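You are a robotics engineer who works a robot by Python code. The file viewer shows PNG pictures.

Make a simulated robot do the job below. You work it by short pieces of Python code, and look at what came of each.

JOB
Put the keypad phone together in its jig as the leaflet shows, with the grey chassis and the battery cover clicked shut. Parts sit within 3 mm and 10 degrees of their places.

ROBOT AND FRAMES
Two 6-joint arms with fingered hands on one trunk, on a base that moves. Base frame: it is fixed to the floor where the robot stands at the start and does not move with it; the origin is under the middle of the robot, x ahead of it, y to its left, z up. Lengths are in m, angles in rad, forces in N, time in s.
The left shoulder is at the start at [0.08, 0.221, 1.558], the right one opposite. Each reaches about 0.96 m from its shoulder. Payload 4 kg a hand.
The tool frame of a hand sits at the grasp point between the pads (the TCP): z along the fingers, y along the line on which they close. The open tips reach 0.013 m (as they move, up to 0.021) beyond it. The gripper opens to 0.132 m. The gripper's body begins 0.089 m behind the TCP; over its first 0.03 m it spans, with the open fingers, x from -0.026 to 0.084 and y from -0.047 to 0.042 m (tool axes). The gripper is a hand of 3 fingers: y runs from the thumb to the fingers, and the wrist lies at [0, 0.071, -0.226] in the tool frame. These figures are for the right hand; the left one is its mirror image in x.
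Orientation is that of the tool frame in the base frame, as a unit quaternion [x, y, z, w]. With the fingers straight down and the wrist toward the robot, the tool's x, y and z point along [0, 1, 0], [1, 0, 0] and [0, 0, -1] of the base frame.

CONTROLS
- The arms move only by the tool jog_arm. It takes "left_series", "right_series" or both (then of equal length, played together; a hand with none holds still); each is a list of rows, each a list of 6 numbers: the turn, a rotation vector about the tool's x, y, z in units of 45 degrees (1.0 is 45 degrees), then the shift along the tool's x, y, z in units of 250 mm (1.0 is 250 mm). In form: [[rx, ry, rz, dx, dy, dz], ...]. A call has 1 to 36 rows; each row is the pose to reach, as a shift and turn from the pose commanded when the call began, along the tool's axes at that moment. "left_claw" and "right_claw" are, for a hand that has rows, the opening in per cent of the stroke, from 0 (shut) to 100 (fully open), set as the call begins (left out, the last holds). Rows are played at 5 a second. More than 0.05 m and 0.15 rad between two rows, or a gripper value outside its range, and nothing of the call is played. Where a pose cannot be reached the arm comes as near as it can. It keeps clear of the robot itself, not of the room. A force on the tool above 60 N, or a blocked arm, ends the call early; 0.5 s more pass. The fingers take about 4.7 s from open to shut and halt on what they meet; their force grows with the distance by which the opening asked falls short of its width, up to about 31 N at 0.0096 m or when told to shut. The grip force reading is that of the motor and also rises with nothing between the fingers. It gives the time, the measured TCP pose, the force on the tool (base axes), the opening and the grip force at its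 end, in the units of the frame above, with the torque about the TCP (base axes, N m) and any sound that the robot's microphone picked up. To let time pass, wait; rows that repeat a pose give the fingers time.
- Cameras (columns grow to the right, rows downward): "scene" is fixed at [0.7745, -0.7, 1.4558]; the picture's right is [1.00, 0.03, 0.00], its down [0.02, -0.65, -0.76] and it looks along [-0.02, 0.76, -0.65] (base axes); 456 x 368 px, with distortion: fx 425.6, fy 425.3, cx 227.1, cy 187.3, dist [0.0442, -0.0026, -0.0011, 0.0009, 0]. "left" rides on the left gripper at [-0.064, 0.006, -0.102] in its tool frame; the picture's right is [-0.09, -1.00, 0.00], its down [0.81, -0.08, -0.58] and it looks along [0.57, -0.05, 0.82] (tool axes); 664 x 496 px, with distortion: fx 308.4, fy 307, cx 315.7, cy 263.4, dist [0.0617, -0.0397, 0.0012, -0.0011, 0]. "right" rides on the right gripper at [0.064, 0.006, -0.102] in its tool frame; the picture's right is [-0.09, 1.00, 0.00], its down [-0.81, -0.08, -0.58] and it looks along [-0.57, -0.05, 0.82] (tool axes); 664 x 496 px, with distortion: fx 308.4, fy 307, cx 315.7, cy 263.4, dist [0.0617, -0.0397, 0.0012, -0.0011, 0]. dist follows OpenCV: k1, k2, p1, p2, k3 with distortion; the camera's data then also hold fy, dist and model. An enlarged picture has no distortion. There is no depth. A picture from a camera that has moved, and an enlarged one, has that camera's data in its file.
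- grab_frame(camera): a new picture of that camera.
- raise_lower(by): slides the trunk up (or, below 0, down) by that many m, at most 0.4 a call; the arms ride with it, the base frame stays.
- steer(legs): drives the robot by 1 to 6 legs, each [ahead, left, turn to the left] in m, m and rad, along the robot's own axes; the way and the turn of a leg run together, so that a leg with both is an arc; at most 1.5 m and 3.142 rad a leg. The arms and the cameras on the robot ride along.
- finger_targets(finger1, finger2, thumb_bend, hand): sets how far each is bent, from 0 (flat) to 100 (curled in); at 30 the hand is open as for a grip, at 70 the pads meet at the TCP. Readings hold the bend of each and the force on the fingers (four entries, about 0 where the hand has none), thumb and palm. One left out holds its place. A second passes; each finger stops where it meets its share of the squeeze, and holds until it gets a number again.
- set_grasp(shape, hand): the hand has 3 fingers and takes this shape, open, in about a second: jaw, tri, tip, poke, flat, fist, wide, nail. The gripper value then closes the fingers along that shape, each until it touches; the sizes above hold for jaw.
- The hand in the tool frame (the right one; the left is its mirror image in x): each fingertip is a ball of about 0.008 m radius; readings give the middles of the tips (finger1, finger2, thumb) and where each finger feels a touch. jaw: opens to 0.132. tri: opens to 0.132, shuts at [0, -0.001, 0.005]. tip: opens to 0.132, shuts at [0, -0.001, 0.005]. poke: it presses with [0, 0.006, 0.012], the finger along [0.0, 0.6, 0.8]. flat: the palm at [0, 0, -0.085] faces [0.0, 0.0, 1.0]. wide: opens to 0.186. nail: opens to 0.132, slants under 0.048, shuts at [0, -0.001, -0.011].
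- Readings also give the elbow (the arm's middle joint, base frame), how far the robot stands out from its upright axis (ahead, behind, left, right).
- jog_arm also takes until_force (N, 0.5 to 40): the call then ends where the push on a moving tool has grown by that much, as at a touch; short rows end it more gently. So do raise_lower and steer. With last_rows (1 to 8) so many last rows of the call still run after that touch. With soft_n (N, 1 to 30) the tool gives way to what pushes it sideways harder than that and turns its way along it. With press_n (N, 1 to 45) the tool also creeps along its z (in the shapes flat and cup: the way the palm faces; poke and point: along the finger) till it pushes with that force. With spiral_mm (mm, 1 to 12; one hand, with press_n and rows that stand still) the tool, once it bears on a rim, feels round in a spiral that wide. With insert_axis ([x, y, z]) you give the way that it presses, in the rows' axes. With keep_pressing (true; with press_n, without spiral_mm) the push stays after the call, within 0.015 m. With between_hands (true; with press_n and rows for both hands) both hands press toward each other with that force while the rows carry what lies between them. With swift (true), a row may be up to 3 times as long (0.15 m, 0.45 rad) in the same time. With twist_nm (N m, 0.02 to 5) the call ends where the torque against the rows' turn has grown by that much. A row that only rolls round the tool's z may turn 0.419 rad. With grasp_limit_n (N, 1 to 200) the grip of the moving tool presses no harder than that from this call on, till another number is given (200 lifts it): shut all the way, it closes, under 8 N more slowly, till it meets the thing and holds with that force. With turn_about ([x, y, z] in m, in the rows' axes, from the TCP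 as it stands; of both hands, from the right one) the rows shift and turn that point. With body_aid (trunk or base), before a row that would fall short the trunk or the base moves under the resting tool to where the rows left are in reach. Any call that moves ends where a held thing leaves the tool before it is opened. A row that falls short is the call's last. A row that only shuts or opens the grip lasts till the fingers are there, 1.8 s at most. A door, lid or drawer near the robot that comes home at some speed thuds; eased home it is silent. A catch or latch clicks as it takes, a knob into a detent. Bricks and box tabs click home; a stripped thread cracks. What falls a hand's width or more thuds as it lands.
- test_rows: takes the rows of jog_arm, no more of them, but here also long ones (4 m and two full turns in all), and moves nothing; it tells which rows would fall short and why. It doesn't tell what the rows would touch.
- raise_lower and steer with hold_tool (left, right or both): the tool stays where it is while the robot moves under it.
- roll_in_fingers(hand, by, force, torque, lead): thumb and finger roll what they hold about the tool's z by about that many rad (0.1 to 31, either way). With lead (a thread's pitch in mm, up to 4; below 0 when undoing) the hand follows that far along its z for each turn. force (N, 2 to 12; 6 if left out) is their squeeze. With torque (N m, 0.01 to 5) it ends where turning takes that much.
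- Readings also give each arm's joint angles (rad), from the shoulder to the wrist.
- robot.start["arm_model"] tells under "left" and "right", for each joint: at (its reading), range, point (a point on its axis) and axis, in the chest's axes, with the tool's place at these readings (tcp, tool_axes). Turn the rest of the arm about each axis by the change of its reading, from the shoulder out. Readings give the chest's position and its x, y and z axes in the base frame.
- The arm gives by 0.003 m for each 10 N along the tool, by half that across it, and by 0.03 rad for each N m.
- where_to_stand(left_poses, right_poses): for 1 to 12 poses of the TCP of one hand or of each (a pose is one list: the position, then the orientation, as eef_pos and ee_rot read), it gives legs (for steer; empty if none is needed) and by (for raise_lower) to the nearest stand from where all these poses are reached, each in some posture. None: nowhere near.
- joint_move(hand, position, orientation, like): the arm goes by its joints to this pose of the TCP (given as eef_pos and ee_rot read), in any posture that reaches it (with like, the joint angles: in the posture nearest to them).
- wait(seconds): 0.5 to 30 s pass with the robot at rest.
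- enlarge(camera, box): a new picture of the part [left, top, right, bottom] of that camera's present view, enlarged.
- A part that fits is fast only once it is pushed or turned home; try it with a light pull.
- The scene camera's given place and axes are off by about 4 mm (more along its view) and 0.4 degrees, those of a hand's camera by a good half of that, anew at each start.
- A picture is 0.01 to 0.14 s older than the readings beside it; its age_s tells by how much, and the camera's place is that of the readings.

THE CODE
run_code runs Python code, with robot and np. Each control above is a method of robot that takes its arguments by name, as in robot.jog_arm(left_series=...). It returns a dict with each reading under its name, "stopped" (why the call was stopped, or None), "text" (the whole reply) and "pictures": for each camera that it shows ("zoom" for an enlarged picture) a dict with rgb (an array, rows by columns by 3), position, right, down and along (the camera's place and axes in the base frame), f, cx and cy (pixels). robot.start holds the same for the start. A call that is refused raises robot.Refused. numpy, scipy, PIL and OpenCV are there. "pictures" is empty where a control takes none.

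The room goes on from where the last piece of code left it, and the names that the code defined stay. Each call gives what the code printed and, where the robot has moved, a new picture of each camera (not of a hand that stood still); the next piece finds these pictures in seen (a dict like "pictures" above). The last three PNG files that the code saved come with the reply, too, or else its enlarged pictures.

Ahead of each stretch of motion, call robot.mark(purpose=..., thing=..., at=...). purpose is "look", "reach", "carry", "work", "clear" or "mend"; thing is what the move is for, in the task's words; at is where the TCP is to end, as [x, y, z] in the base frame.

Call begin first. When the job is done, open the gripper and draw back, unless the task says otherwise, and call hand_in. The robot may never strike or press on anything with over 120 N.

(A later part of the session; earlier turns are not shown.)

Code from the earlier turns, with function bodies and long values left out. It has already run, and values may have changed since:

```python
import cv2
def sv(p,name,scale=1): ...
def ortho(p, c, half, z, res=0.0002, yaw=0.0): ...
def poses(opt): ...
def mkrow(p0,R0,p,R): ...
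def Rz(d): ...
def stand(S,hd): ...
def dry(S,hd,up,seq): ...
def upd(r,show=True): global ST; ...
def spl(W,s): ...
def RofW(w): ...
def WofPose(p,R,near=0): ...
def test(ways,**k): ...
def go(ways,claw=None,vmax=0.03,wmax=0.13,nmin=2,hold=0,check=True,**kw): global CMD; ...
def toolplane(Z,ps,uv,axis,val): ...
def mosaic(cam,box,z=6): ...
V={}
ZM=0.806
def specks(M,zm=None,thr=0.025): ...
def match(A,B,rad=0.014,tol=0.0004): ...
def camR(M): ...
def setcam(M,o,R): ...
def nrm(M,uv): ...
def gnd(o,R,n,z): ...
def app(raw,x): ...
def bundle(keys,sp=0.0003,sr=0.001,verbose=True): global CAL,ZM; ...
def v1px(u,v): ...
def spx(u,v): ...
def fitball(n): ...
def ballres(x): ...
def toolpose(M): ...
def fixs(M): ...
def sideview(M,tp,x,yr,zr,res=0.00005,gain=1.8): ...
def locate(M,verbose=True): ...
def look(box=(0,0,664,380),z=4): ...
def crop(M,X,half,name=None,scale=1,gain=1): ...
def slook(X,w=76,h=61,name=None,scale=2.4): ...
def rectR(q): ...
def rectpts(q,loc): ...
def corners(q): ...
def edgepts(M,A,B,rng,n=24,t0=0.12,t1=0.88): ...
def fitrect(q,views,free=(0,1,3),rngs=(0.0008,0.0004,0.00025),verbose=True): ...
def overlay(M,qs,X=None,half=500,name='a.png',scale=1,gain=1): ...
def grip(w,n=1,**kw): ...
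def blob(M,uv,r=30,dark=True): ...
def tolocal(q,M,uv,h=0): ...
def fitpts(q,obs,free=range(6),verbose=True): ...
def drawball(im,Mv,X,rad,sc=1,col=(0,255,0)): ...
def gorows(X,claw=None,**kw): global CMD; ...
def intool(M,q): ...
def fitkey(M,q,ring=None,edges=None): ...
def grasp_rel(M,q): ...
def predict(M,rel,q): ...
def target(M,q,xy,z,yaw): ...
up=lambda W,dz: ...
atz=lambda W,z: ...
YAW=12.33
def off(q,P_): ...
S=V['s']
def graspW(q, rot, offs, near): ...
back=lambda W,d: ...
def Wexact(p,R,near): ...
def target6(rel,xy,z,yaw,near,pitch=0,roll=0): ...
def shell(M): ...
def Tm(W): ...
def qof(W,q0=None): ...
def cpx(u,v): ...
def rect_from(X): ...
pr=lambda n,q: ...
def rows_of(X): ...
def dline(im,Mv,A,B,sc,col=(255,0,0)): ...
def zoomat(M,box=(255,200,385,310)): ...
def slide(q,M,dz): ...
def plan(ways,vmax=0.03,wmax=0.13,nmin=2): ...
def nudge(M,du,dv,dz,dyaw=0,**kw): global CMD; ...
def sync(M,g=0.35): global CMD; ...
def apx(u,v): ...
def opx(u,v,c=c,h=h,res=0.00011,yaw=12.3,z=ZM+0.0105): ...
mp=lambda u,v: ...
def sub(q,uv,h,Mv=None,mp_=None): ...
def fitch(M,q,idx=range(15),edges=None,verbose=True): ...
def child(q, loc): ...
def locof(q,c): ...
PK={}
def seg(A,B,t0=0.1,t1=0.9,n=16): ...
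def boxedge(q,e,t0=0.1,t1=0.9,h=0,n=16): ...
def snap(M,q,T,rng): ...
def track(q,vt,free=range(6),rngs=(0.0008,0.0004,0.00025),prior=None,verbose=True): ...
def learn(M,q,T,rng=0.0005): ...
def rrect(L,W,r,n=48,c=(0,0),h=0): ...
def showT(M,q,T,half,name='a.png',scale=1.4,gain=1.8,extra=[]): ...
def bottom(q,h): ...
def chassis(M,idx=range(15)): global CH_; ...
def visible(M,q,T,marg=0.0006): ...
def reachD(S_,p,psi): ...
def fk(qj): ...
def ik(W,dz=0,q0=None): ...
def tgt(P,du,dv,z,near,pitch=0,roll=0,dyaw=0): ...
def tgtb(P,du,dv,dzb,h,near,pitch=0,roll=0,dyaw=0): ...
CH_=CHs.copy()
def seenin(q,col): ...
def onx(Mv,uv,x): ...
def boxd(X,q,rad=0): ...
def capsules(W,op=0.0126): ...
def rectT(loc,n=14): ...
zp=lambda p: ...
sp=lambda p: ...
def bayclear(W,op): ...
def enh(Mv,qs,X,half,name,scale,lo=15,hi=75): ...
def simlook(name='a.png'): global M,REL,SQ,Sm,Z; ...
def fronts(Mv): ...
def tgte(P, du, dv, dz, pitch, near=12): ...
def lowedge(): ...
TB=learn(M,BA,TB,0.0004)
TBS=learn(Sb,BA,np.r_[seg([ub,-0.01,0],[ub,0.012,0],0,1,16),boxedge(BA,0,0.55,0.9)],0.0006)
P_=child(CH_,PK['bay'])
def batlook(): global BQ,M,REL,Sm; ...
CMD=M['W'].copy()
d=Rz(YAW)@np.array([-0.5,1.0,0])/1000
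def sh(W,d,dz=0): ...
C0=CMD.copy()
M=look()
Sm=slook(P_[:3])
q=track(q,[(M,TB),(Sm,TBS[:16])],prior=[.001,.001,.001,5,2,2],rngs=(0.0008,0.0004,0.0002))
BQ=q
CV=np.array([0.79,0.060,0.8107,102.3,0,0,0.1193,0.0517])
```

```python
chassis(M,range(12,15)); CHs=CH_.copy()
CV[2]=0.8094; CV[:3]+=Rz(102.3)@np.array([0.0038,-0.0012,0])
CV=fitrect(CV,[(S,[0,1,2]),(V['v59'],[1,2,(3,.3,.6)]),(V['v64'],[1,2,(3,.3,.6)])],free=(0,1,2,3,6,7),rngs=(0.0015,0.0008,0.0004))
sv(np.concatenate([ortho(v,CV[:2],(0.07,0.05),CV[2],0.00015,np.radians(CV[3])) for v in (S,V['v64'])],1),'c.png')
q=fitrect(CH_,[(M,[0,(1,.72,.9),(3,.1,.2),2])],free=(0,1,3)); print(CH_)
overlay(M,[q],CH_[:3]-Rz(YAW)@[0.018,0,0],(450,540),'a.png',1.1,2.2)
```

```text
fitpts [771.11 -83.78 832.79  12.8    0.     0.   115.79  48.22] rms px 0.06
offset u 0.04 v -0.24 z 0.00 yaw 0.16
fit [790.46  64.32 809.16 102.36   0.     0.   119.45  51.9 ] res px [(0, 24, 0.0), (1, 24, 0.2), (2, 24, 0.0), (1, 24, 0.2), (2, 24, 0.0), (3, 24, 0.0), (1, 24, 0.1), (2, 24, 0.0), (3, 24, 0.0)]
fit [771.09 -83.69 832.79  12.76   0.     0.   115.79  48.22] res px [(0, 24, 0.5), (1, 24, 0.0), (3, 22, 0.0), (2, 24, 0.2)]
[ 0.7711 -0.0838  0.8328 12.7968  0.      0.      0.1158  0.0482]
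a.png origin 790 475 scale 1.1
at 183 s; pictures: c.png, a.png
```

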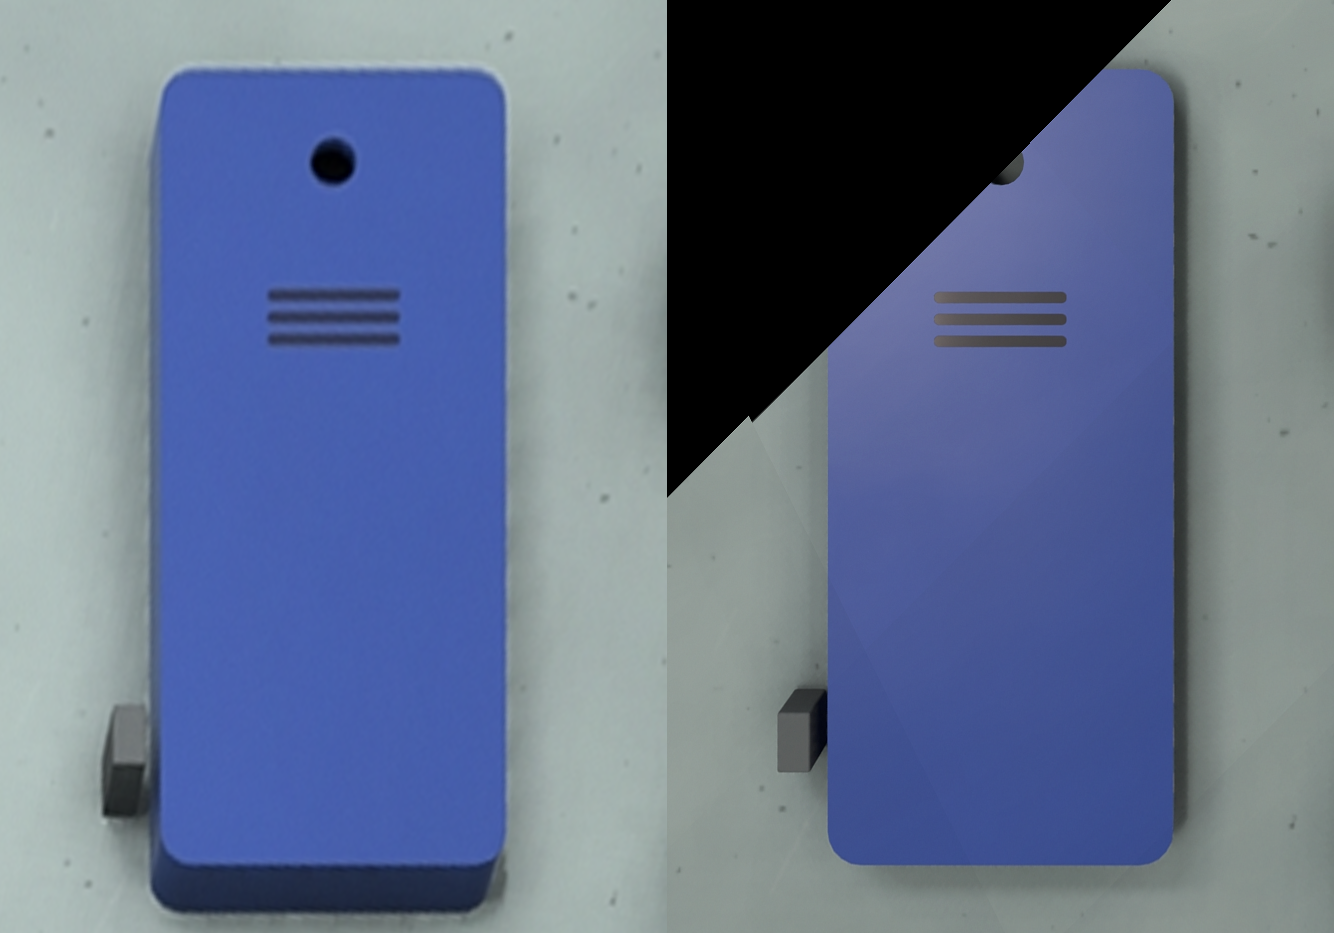

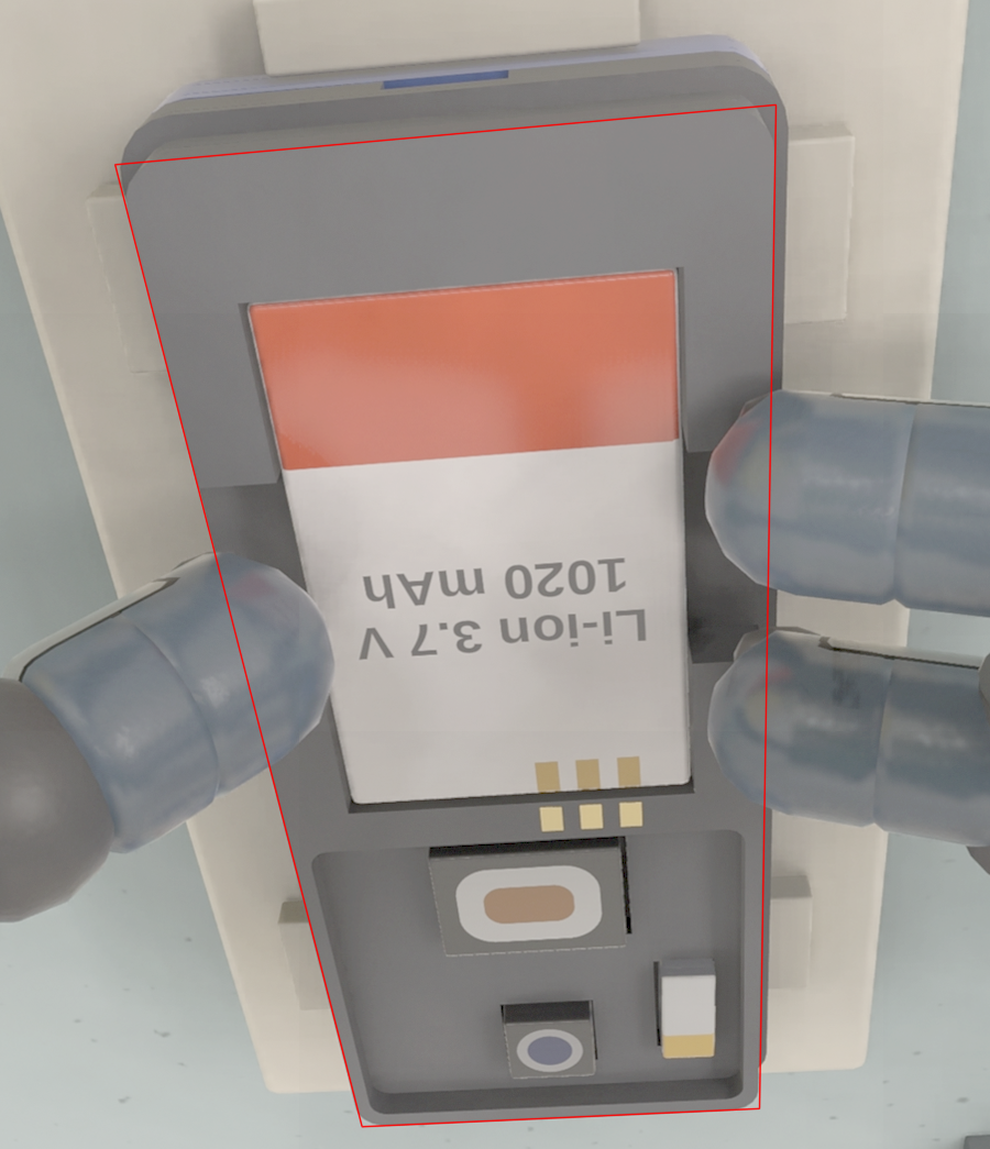

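```python
print(PK['cam'])
CH_[:4]=(CH_[:4]+q[:4])/2; CV[2]=0.8092; CV[6:8]=[0.1194,0.0518]
sync(M,0.5)
G=graspW(CV,90,[0,-0.0014,-0.0050],192); G[4]=0.0; print(G)
Gu=up(G,0.008)
ways=[atz(CMD,0.852),np.r_[0.77,-0.01,0.853,147,0,0],np.r_[G[:2],0.848,G[3:]],Gu]
B2=np.r_[0.841,0.105,0.8155,102.3,0,0,0.028,0.009]
for x in plan(ways,0.03,0.135)[::2].tolist()+[G]:
    x=np.array(x); print(x,round(boxd(capsules(x,.049),CH_,0.005)*1000,1),round(boxd(capsules(x,.049),B2)*1000,1),ik(x)[1].min().round(3))
test(ways+[G],vmax=0.03,wmax=0.135)
im=ortho(S,CV[:2],(0.13,0.1),0.809,0.00025)
for c in capsules(G,0.049):
    if c[2]-c[3]<0.82: cv2.circle(im,(int((0.1-(c[1]-CV[1]))/0.00025),int((0.13-(c[0]-CV[0]))/0.00025)),int(c[3]/0.00025),(255,0,0),1)
sv(im,'a.png')
```

```text
[ 0.0458 -0.     -0.0031  0.0107  0.0108]
[  0.7891   0.064    0.8042 192.3579   0.       0.    ]
[  0.7519  -0.084    0.8404 104.1339   0.6525   0.2452] 11.2 144.9 0.17
[  0.7571  -0.0628   0.8514 116.4267   0.4654   0.1749] 21.1 138.3 0.227
[  0.7633  -0.0374   0.8526 131.1787   0.2478   0.0931] 22.2 130.5 0.348
[  0.7695  -0.0123   0.8523 145.9314   0.0935   0.0351] 28.2 118.6 0.49
[  0.7758   0.0122   0.8514 160.6847   0.0133   0.005 ] 49.2 96.6 0.648
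[  0.782    0.0364   0.8492 175.4384   0.       0.    ] 77.3 66.9 0.82
[  0.7879   0.0593   0.8336 189.4544   0.       0.    ] 94.5 33.6 1.021
[  0.7891   0.064    0.8131 192.3546   0.       0.    ] 95.0 15.4 1.108
[  0.7891   0.064    0.8042 192.3579   0.       0.    ] 94.8 10.0 1.08
17 rows: every row is in reach
at 183 s; pictures: scene, a.png
```

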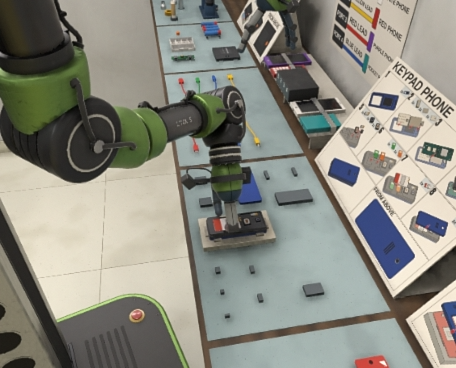

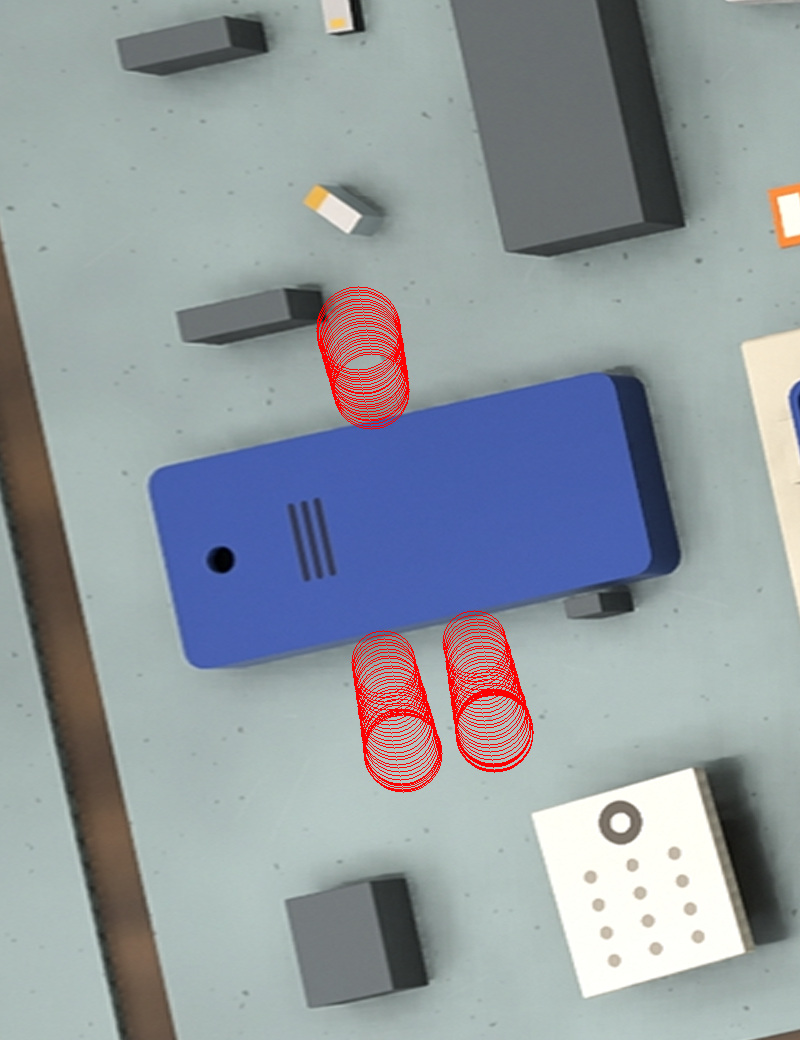

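```python
robot.mark(purpose='reach',thing='battery cover',at=[float(a) for a in G[:3]])
r=go(ways,claw=0.0495,vmax=0.026,wmax=0.135)
M=look(); print(intool(M,CV))
overlay(M,[CV],CV[:3]-Rz(102.3)@[0.018,0,0],(600,560),'a.png',1,1.3)
Sp3=slook(CH_[:3],name='b.png')
```

```text
t 186.6 p [0.7893 0.0654 0.812 ] psi -167.66 z [-0.0028 -0.0003 -1.    ] F [0.2, 0.3, 0.8] w 0.0497 g 0.0 stop None
   tips [[0.0117, 0.0315, -0.0098], [-0.0121, 0.0311, -0.0104], [0.0001, -0.0339, -0.0114]] ff [0.1, 0.0, 0.1, 0.0, 0.0, 0.1]
    right joints allow a turn about the tool's z of: [5.411, -0.698]
    err [ 0.0002  0.0014 -0.0002 -0.0176 -0.1611 -0.0174]
specks 78 of 115 rms 0.065 
 tool [  0.7891   0.0645   0.8118 192.4666  -0.0567   0.0339] 
 vs cam reading [-0.6351 -0.9475  0.6312  0.0506  0.083  -0.1449] 
 vs cmd [-0.0007  0.4606 -0.3825  0.1087 -0.0567  0.0339]
v99
[ 0.0005 -0.0013  0.0026]
a.png origin 626 244 scale 1
at 187 s; pictures: scene, right, a.png, b.png
```

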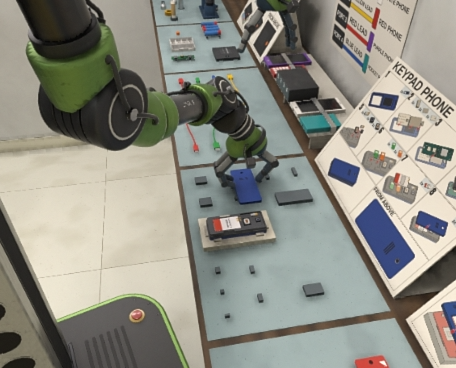

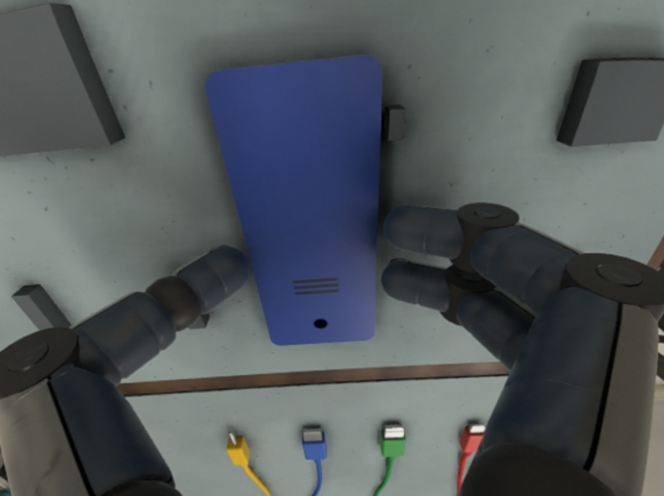

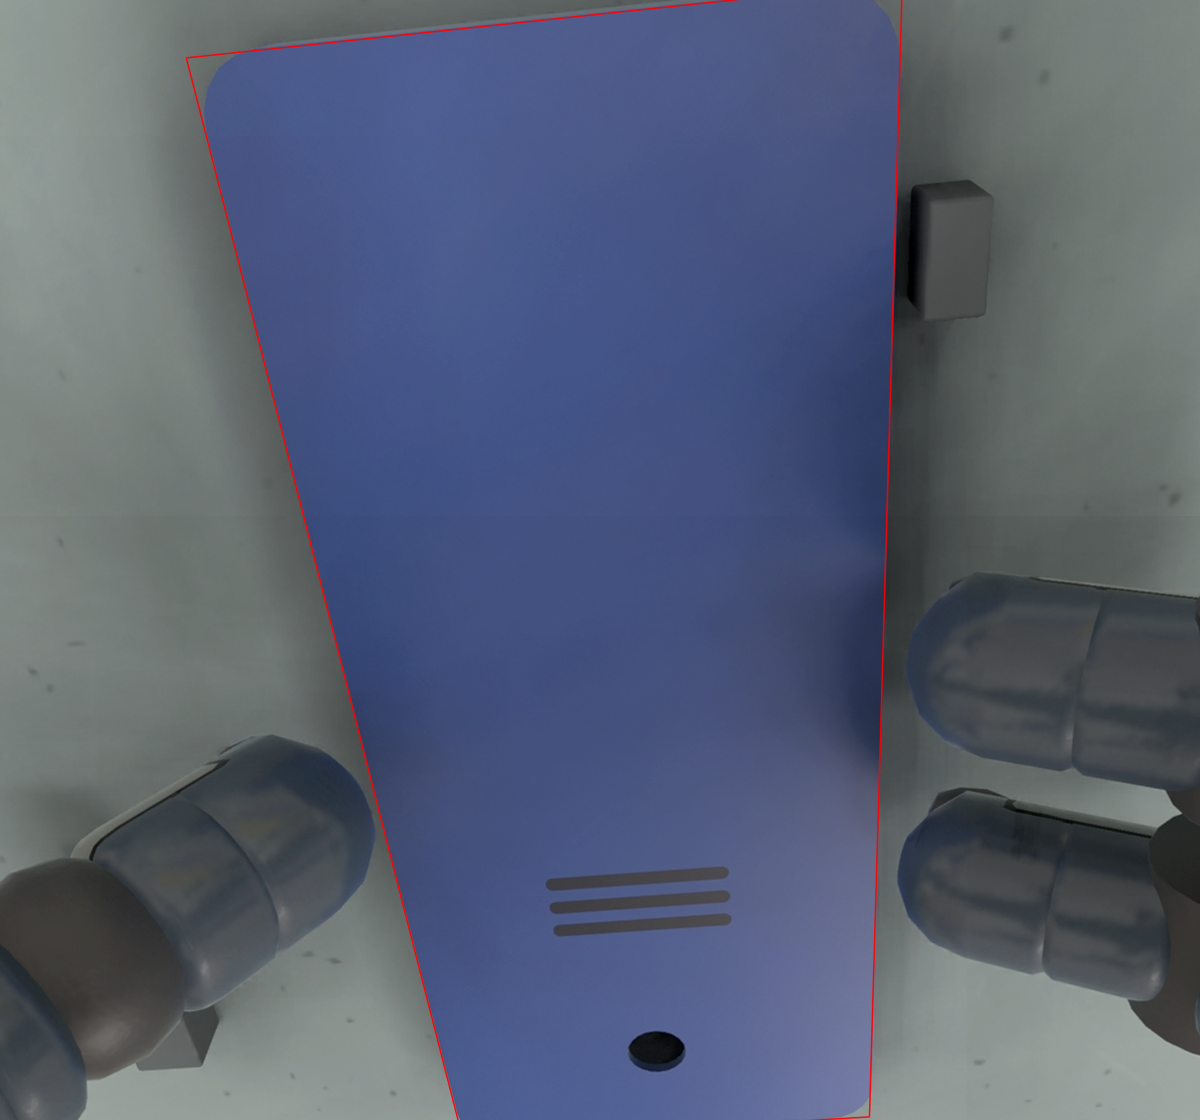

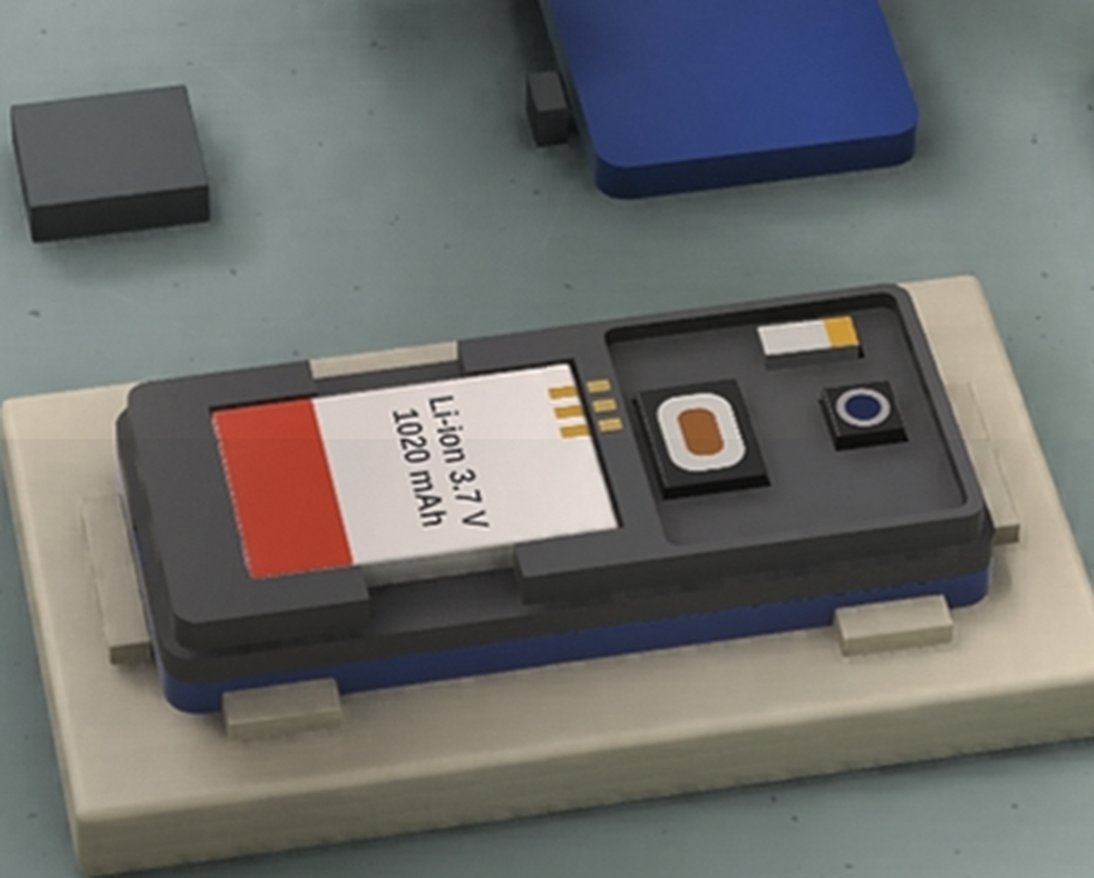

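```python
CV=fitrect(CV,[(S,[0,1,2]),(V['v64'],[1,2,(3,.3,.6)]),(M,[0,(1,.55,.93),(3,.05,.4),(3,.7,.93)])],free=(0,1,2,3,6,7))
sync(M,0.4)
G=graspW(CV,90,[0,-0.0014,-0.0047],192)
r=go([G],vmax=0.005,nmin=5)
M=look(); it=intool(M,CV); print(it)
TC=np.r_[boxedge(CV,0,n=24),boxedge(CV,1,.56,.93,n=24),boxedge(CV,1,.05,.25,n=12),boxedge(CV,3,.05,.3,n=24),boxedge(CV,3,.8,.94,n=12),boxedge(CV,2,.15,.85,n=24)]
TC=learn(M,CV,TC,0.0003)
if -0.0056<it[2]<-0.0039:
    r=grip(0.037,grasp_limit_n=7.5)
    M=look(); CQ=track(CV,[(M,TC)],prior=[.001,.001,.0002,5,0.3,0.5],rngs=(0.0015,0.0006,0.0003)); print(intool(M,CQ)); REL=grasp_rel(M,CQ)
    showT(M,CQ,TC,(520,820),'a.png',0.9,1.5)
```

```text
fit [790.4   64.35 808.98 102.36   0.     0.   119.71  51.93] res px [(0, 24, 0.0), (1, 24, 0.0), (2, 24, 0.5), (1, 24, 0.5), (2, 24, 0.0), (3, 24, 0.3), (0, 24, 0.0), (1, 24, 0.2), (3, 24, 0.0), (3, 24, 0.2)]
t 187.7 p [0.7888 0.0652 0.8049] psi -167.66 z [-0.0028 -0.0003 -1.    ] F [0.2, -0.8, 0.2] w 0.0497 g 0.1 stop None
   tips [[0.0117, 0.0315, -0.0098], [-0.0121, 0.0311, -0.0104], [0.0001, -0.0339, -0.0114]] ff [0.1, 0.0, 0.0, 0.1, 0.5, 0.1]
    right_touch: [-, -, [0.0003, -0.0282, -0.0053]] | right joints allow a turn about the tool's z of: [5.411, -0.698]
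    err [-0.0002  0.0012  0.0006 -0.024  -0.1611 -0.0174]
specks 65 of 94 rms 0.072 
 tool [  0.7886   0.064    0.8044 192.4512  -0.0588   0.0949] 
 vs cam reading [-0.4791 -0.2423  0.7132  0.0413 -0.0801  0.0639] 
 vs cmd [-0.4586 -0.0398  0.0962  0.0869 -0.0588  0.0949]
v100
[ 0.0001 -0.0019 -0.0046]
t 189.0 p [0.7885 0.0655 0.8054] psi -167.66 z [-0.0013 -0.0016 -1.    ] F [0.0, -0.3, 1.4] w 0.0402 g 7.5 stop None
   tips [[0.0125, 0.0275, -0.0113], [-0.0123, 0.0285, -0.0114], [-0.0002, -0.0289, -0.0126]] ff [2.9, 2.0, 0.0, 0.0, 5.0, 0.0]
    right_mean force: [-0.35, -0.19, 1.45] | right_touch: [[0.0121, 0.0231, -0.0027], [-0.0109, 0.0227, -0.003], [0.0007, -0.0302, -0.0034]] | right joints allow a turn about the tool's z of: [5.411, -0.698]
specks 70 of 109 rms 0.076 
 tool [  0.7883   0.0643   0.8049 192.4403   0.0471   0.0368] 
 vs cam reading [-0.4085 -0.3227  0.6958  0.0368 -0.0647  0.048 ] 
 vs cmd [-0.7398  0.2887  0.6355  0.076   0.0471  0.0368]
v101
track [790.63  64.29 809.04 102.41  -0.13   0.03] n 126 med 0.15 p90 0.49
[ 0.0006 -0.0023 -0.0041]
a.png origin 713 189 scale 0.9
at 189 s; pictures: scene, right, a.png
```

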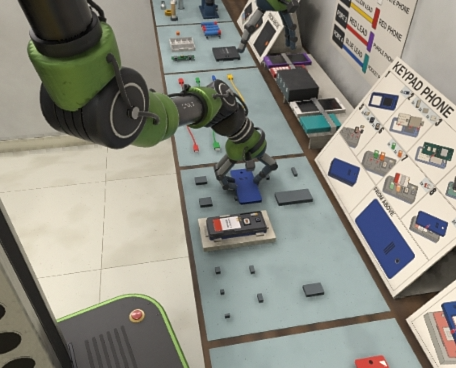

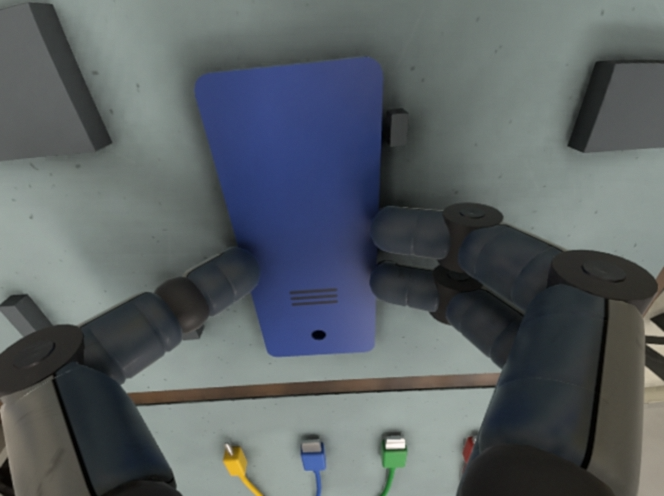

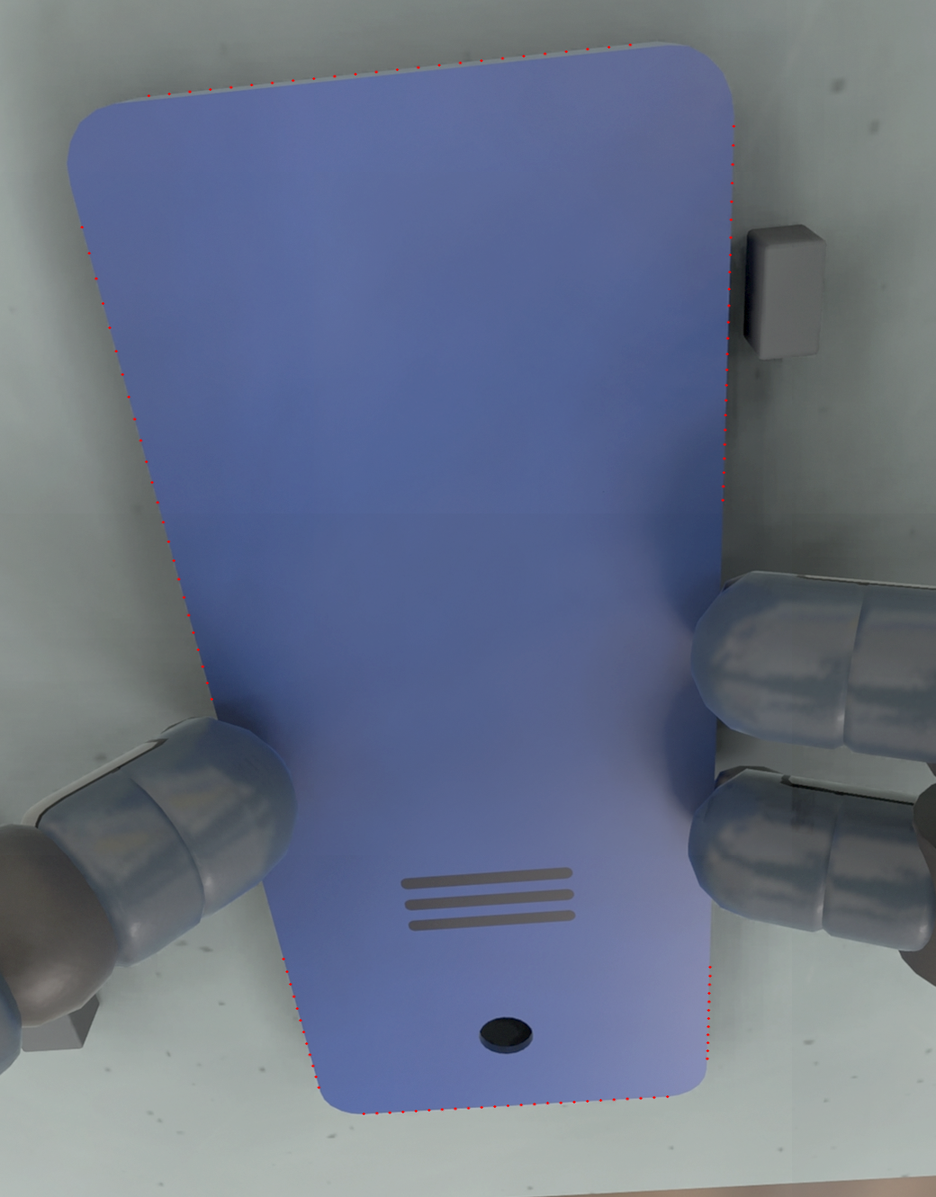

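```python
HC=CV[2]-ZM; print(HC)
sync(M,0.35); CMD[2]=M['W'][2]-0.0005
T=tgtb(CH_,0,0,4.0,HC,102); print(T)
ways=[atz(CMD,0.83),np.r_[CMD[:2],0.858,190,0,0],np.r_[0.78,-0.01,0.858,147,0,0],np.r_[T[:2],0.856,T[3:]],T]
for x in plan(ways,0.022): print(x,ik(x)[1].min().round(3))
robot.mark(purpose='carry',thing='battery cover',at=[float(a) for a in T[:3]-[0,0,0.0096]])
r=go(ways,vmax=0.022)
def covlook():
    global M,CQ,Sm,REL
    M=look(); Sm=slook(CH_[:3])
    q=track(predict(M,REL,CQ),[(M,TC)],prior=[.001,.001,.0005,5,2,2],rngs=(0.001,0.0004,0.0002)); off(bottom(q,HC),CH_)
    print(intool(M,q)); CQ=q; REL=grasp_rel(M,q); showT(M,q,TC,(520,820),'a.png',0.9,1.6,extra=[CH_])
    overlay(Sm,[q,bottom(q,HC),CH_],None,(215,130),'b.png',3.4,1.5)
covlook()
```

```text
0.006789192385503684
[  0.7711  -0.0814   0.8395 102.8061   0.0775   0.1676]
[  0.7888   0.0641   0.8114 192.3938   0.0327   0.0255] 1.112
[  0.7888   0.0641   0.8253 192.1683   0.0296   0.0231] 1.073
[  0.7887   0.0639   0.8461 190.8985   0.014    0.011 ] 1.005
[  0.7875   0.0533   0.855  183.9787   0.0035   0.0027] 0.906
[  0.7861   0.0415   0.8573 176.9219   0.0008   0.0006] 0.822
[  0.7847   0.0294   0.858  169.865    0.       0.    ] 0.743
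[  0.7832   0.0173   0.858  162.8078   0.0007   0.0015] 0.666
[  0.7818   0.0053   0.8579 155.751    0.0034   0.0073] 0.592
[  0.7804  -0.0066   0.8578 148.6942   0.0081   0.0175] 0.521
[  0.7789  -0.0183   0.8576 141.6374   0.0149   0.0321] 0.453
[  0.7775  -0.03     0.8574 134.5806   0.0236   0.051 ] 0.388
[  0.7761  -0.0415   0.8571 127.5238   0.0343   0.0741] 0.327
[  0.7747  -0.0529   0.8566 120.4667   0.0465   0.1006] 0.271
[  0.7733  -0.0643   0.8549 113.4101   0.0589   0.1274] 0.222
[  0.772   -0.0745   0.851  107.0588   0.07     0.1514] 0.188
[  0.7712  -0.0806   0.8442 103.322    0.0765   0.1656] 0.183
[  0.7711  -0.0814   0.8401 102.8141   0.0774   0.1675] 0.191
[  0.7711  -0.0814   0.8395 102.8061   0.0775   0.1676] 0.192
t 193.0 p [ 0.7706 -0.0816  0.8386] psi 102.63 z [-0.0018 -0.0022 -1.    ] F [0.6, 0.5, 0.5] w 0.0396 g 7.1 stop None
   tips [[0.0123, 0.0262, -0.0106], [-0.0114, 0.0274, -0.011], [0.0003, -0.0303, -0.0122]] ff [2.9, 3.5, 0.0, 0.0, 6.3, 0.0]
    right_touch: [[0.0125, 0.0239, -0.0034], [-0.0062, 0.0234, -0.0029], [0.0003, -0.0288, -0.0021]] | right joints allow a turn about the tool's z of: [0.698, -2.094]
    err [-0.0005 -0.0002 -0.0009 -0.1763  0.0238 -0.0411]
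specks 108 of 185 rms 0.069 
 tool [  0.7708  -0.0813   0.8382 102.6032   0.1267   0.2572] 
 vs cam reading [ 0.9528 -0.7558  0.2599 -0.0019 -0.0478 -0.0321] 
 vs cmd [-0.3412  0.1446 -1.3026 -0.2029  0.0493  0.0897]
v102
track [770.93 -84.35 841.93  12.6    0.04   0.52] n 126 med 0.23 p90 0.55
offset u -0.30 v -0.51 z 2.35 yaw -0.18
[ 0.0005 -0.0031 -0.0038]
a.png origin 705 188 scale 0.9
b.png origin 14 38 scale 3.4
at 193 s; pictures: scene, right, a.png, b.png
```

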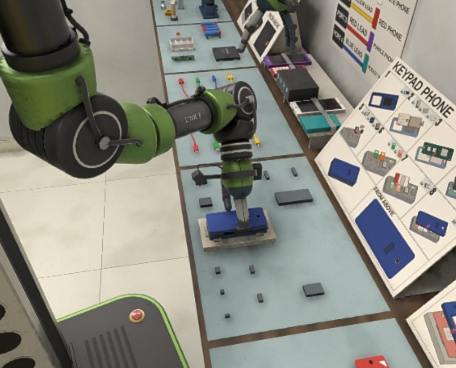

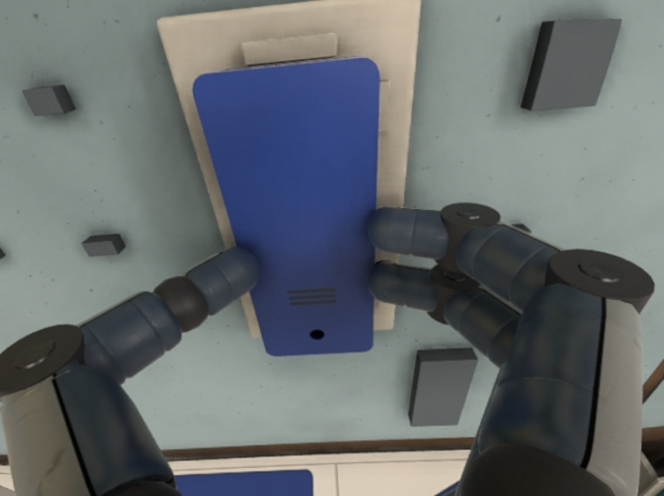

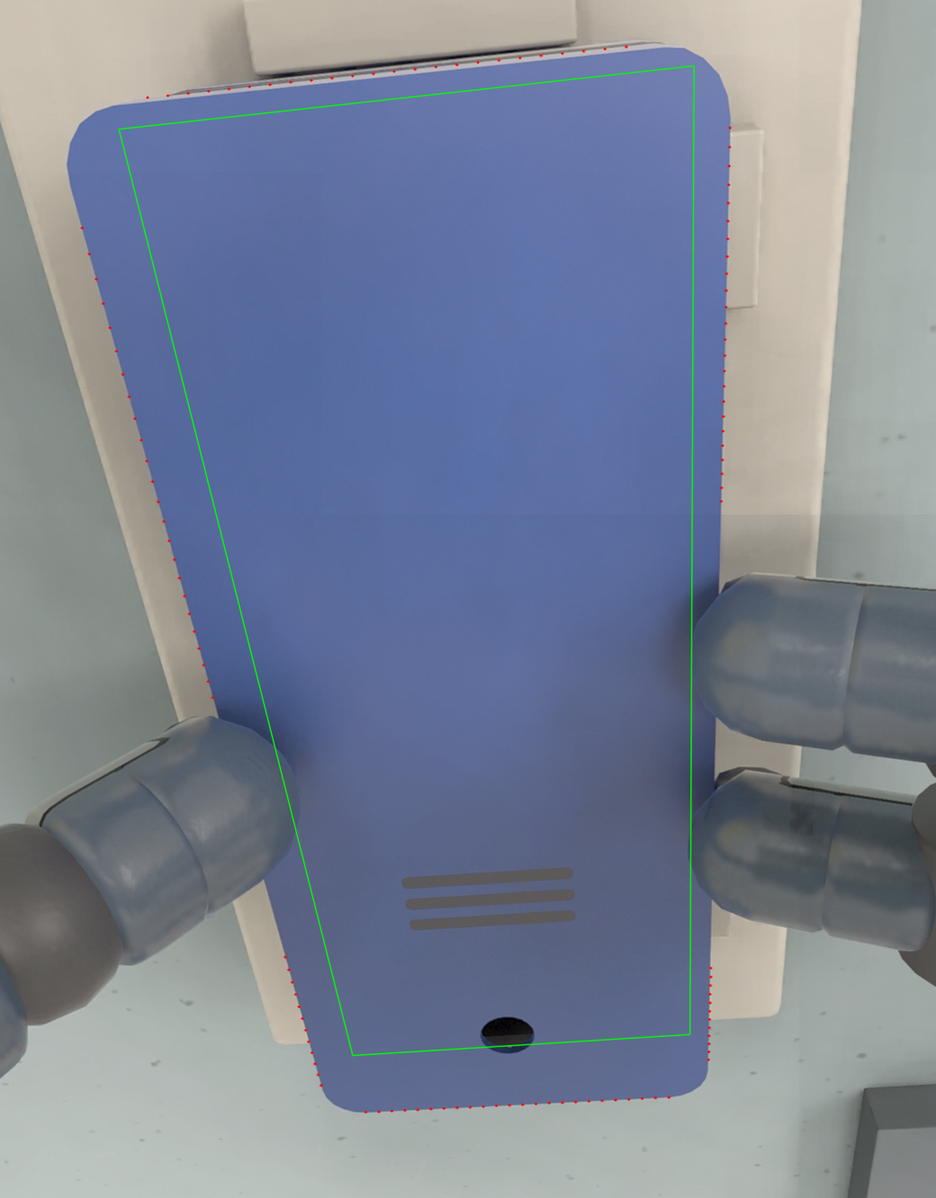

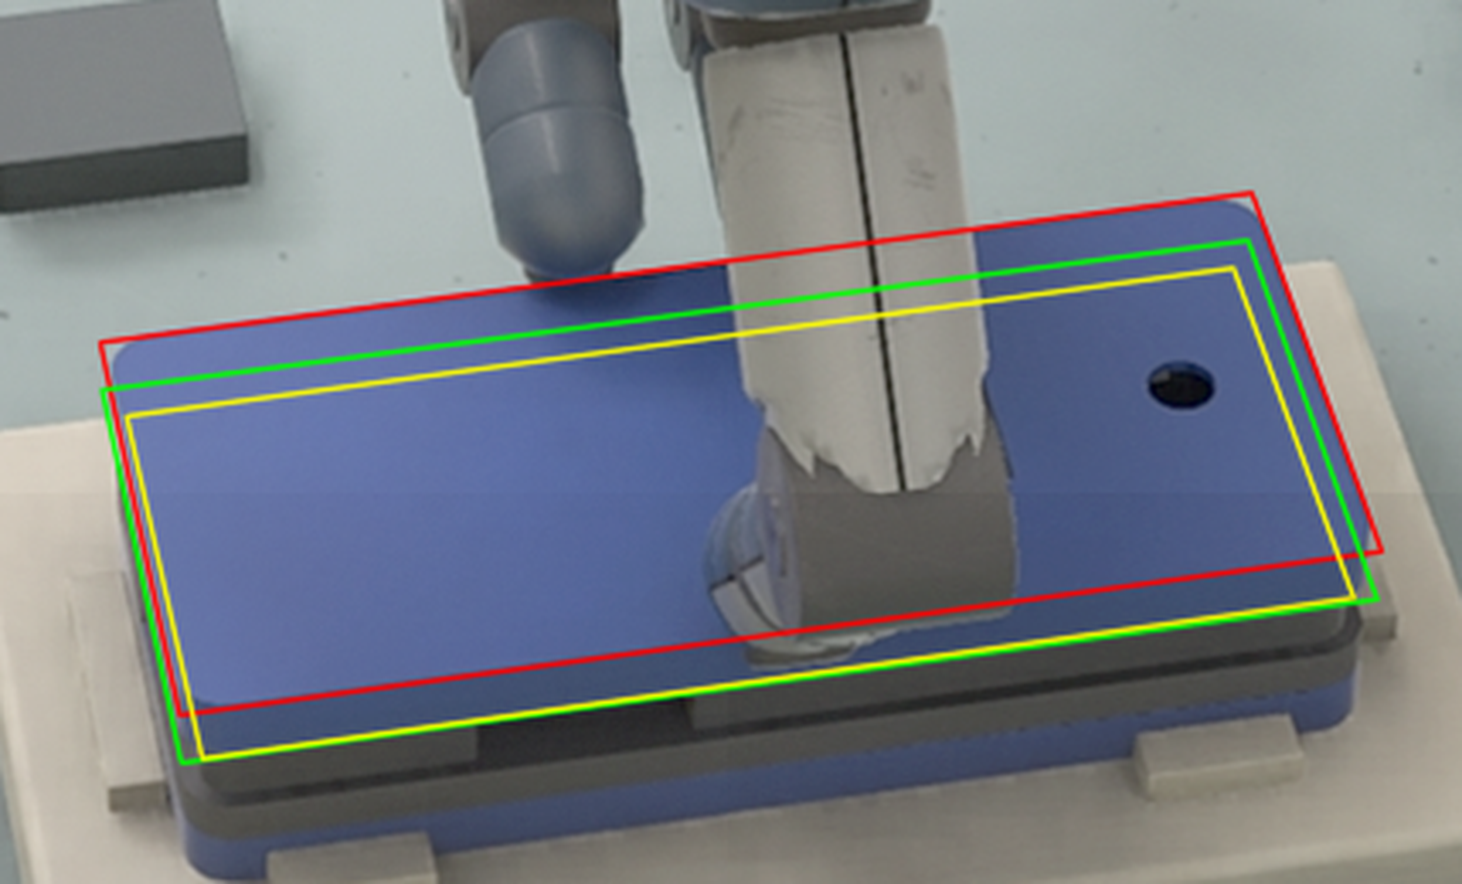

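```python
q=CQ.copy()
eh=[0,(1,.56,.93),(1,.05,.25),(3,.05,.3),(3,.8,.94)]; es=[0,(3,.06,.33),(3,.8,.94),(1,.06,.25),(1,.6,.94)]
q2=fitrect(q,[(M,eh),(Sm,es)],free=range(8),rngs=(0.0005,0.0004)); off(bottom(q2,HC),CH_)
q[6:8]=[0.1194,0.0518]
q3=fitrect(q,[(M,eh+[(2,.2,.8)]),(Sm,es)],free=range(6),rngs=(0.0004,0.0003)); off(bottom(q3,HC),CH_)
c3=fitrect(CH_,[(Sp3,[(0,.15,.85),(3,.06,.22),(3,.45,.92),(1,.06,.55),(1,.8,.94)])],free=(0,1,3),rngs=(0.0005,0.0004)); off(c3,CH_)
enh(M,[q3],rectpts(q3,[-0.057,0,0])[0],(430,120),'a.png',1.8,0,150)
```

```text
fit [ 981.01  -37.4   841.36   12.59    0.2     0.44 -310.71   51.79] res px [(0, 24, 0.1), (1, 24, 0.0), (1, 24, 0.0), (3, 24, 0.1), (3, 24, 0.0), (0, 24, 0.0), (3, 24, 0.0), (3, 24, 0.0), (1, 24, 0.1), (1, 24, 0.1)]
offset u 214.93 v 0.49 z 1.78 yaw -0.19
fit [770.82 -84.34 842.16  12.59   0.05   0.51 119.4   51.8 ] res px [(0, 24, 0.3), (1, 24, 0.0), (1, 24, 0.4), (3, 24, 0.1), (3, 24, 0.2), (2, 24, 0.2), (0, 24, 0.8), (3, 24, 0.0), (3, 24, 0.2), (1, 24, 0.3), (1, 24, 0.2)]
offset u -0.41 v -0.47 z 2.57 yaw -0.19
fit [771.26 -83.63 832.79  12.77   0.     0.   115.79  48.22] res px [(0, 24, 0.0), (3, 24, 0.0), (3, 24, 0.0), (1, 24, 0.2), (1, 24, 0.0)]
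offset u 0.18 v 0.06 z 0.00 yaw -0.01
at 193 s; pictures: a.png
```

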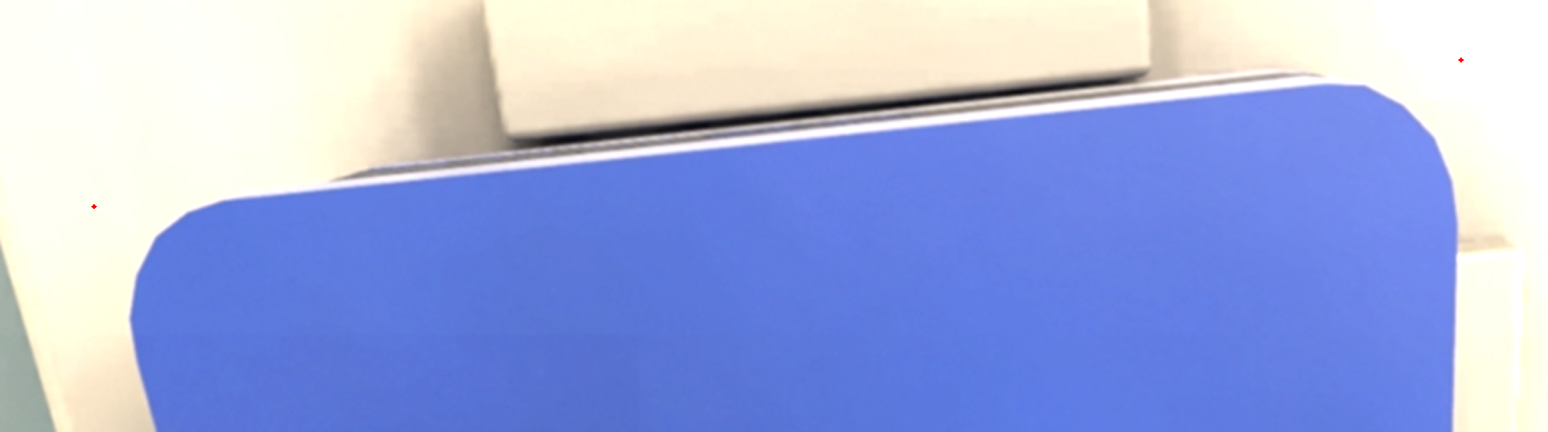

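```python
CMD=M['W'].copy(); C0=CMD.copy(); d=Rz(YAW)@np.array([0.25,0.5,0])/1000
def shy(W,d,dz,dy): W=sh(W,d,dz); W[3]+=dy; return W
r=gorows([shy(C0,d*0.7,-0.0005,0.12),shy(C0,d,-0.0014,0.17),shy(C0,d,-0.0026,0.17),shy(C0,d,-0.0037,0.17),shy(C0,d,-0.0042,0.17),shy(C0,d,-0.0043,0.17)])
covlook()
```

```text
t 194.2 p [ 0.7709 -0.0795  0.836 ] psi 102.63 z [-0.0018 -0.0022 -1.    ] F [-0.5, 0.2, -0.5] w 0.0396 g 7.5 stop None
   tips [[0.0123, 0.0262, -0.0106], [-0.0114, 0.0274, -0.011], [0.0003, -0.0303, -0.0122]] ff [2.8, 3.4, 0.0, 0.1, 6.4, 0.0]
    right_touch: [[0.0121, 0.0232, -0.0033], [-0.0065, 0.0232, -0.0025], [-0.0002, -0.0294, -0.0024]] | right joints allow a turn about the tool's z of: [4.014, -1.92]
    err [-0.      0.0012  0.0021 -0.1434 -0.0255 -0.1307]
specks 101 of 171 rms 0.062 
 tool [  0.7713  -0.0811   0.835  102.6351   0.1181   0.2629] 
 vs cam reading [-0.5656 -0.6115  0.8954  0.1105 -0.0372 -0.0476] 
 vs cmd [ 0.4106 -0.3611  1.11   -0.1381 -0.0087  0.0057]
v103
track [771.47 -84.17 838.74  12.64   0.04   0.54] n 126 med 0.25 p90 0.47
offset u 0.26 v -0.45 z -0.84 yaw -0.14
[ 0.0006 -0.0031 -0.0038]
a.png origin 705 188 scale 0.9
b.png origin 15 44 scale 3.4
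at 194 s; pictures: scene, right, a.png, b.png
```

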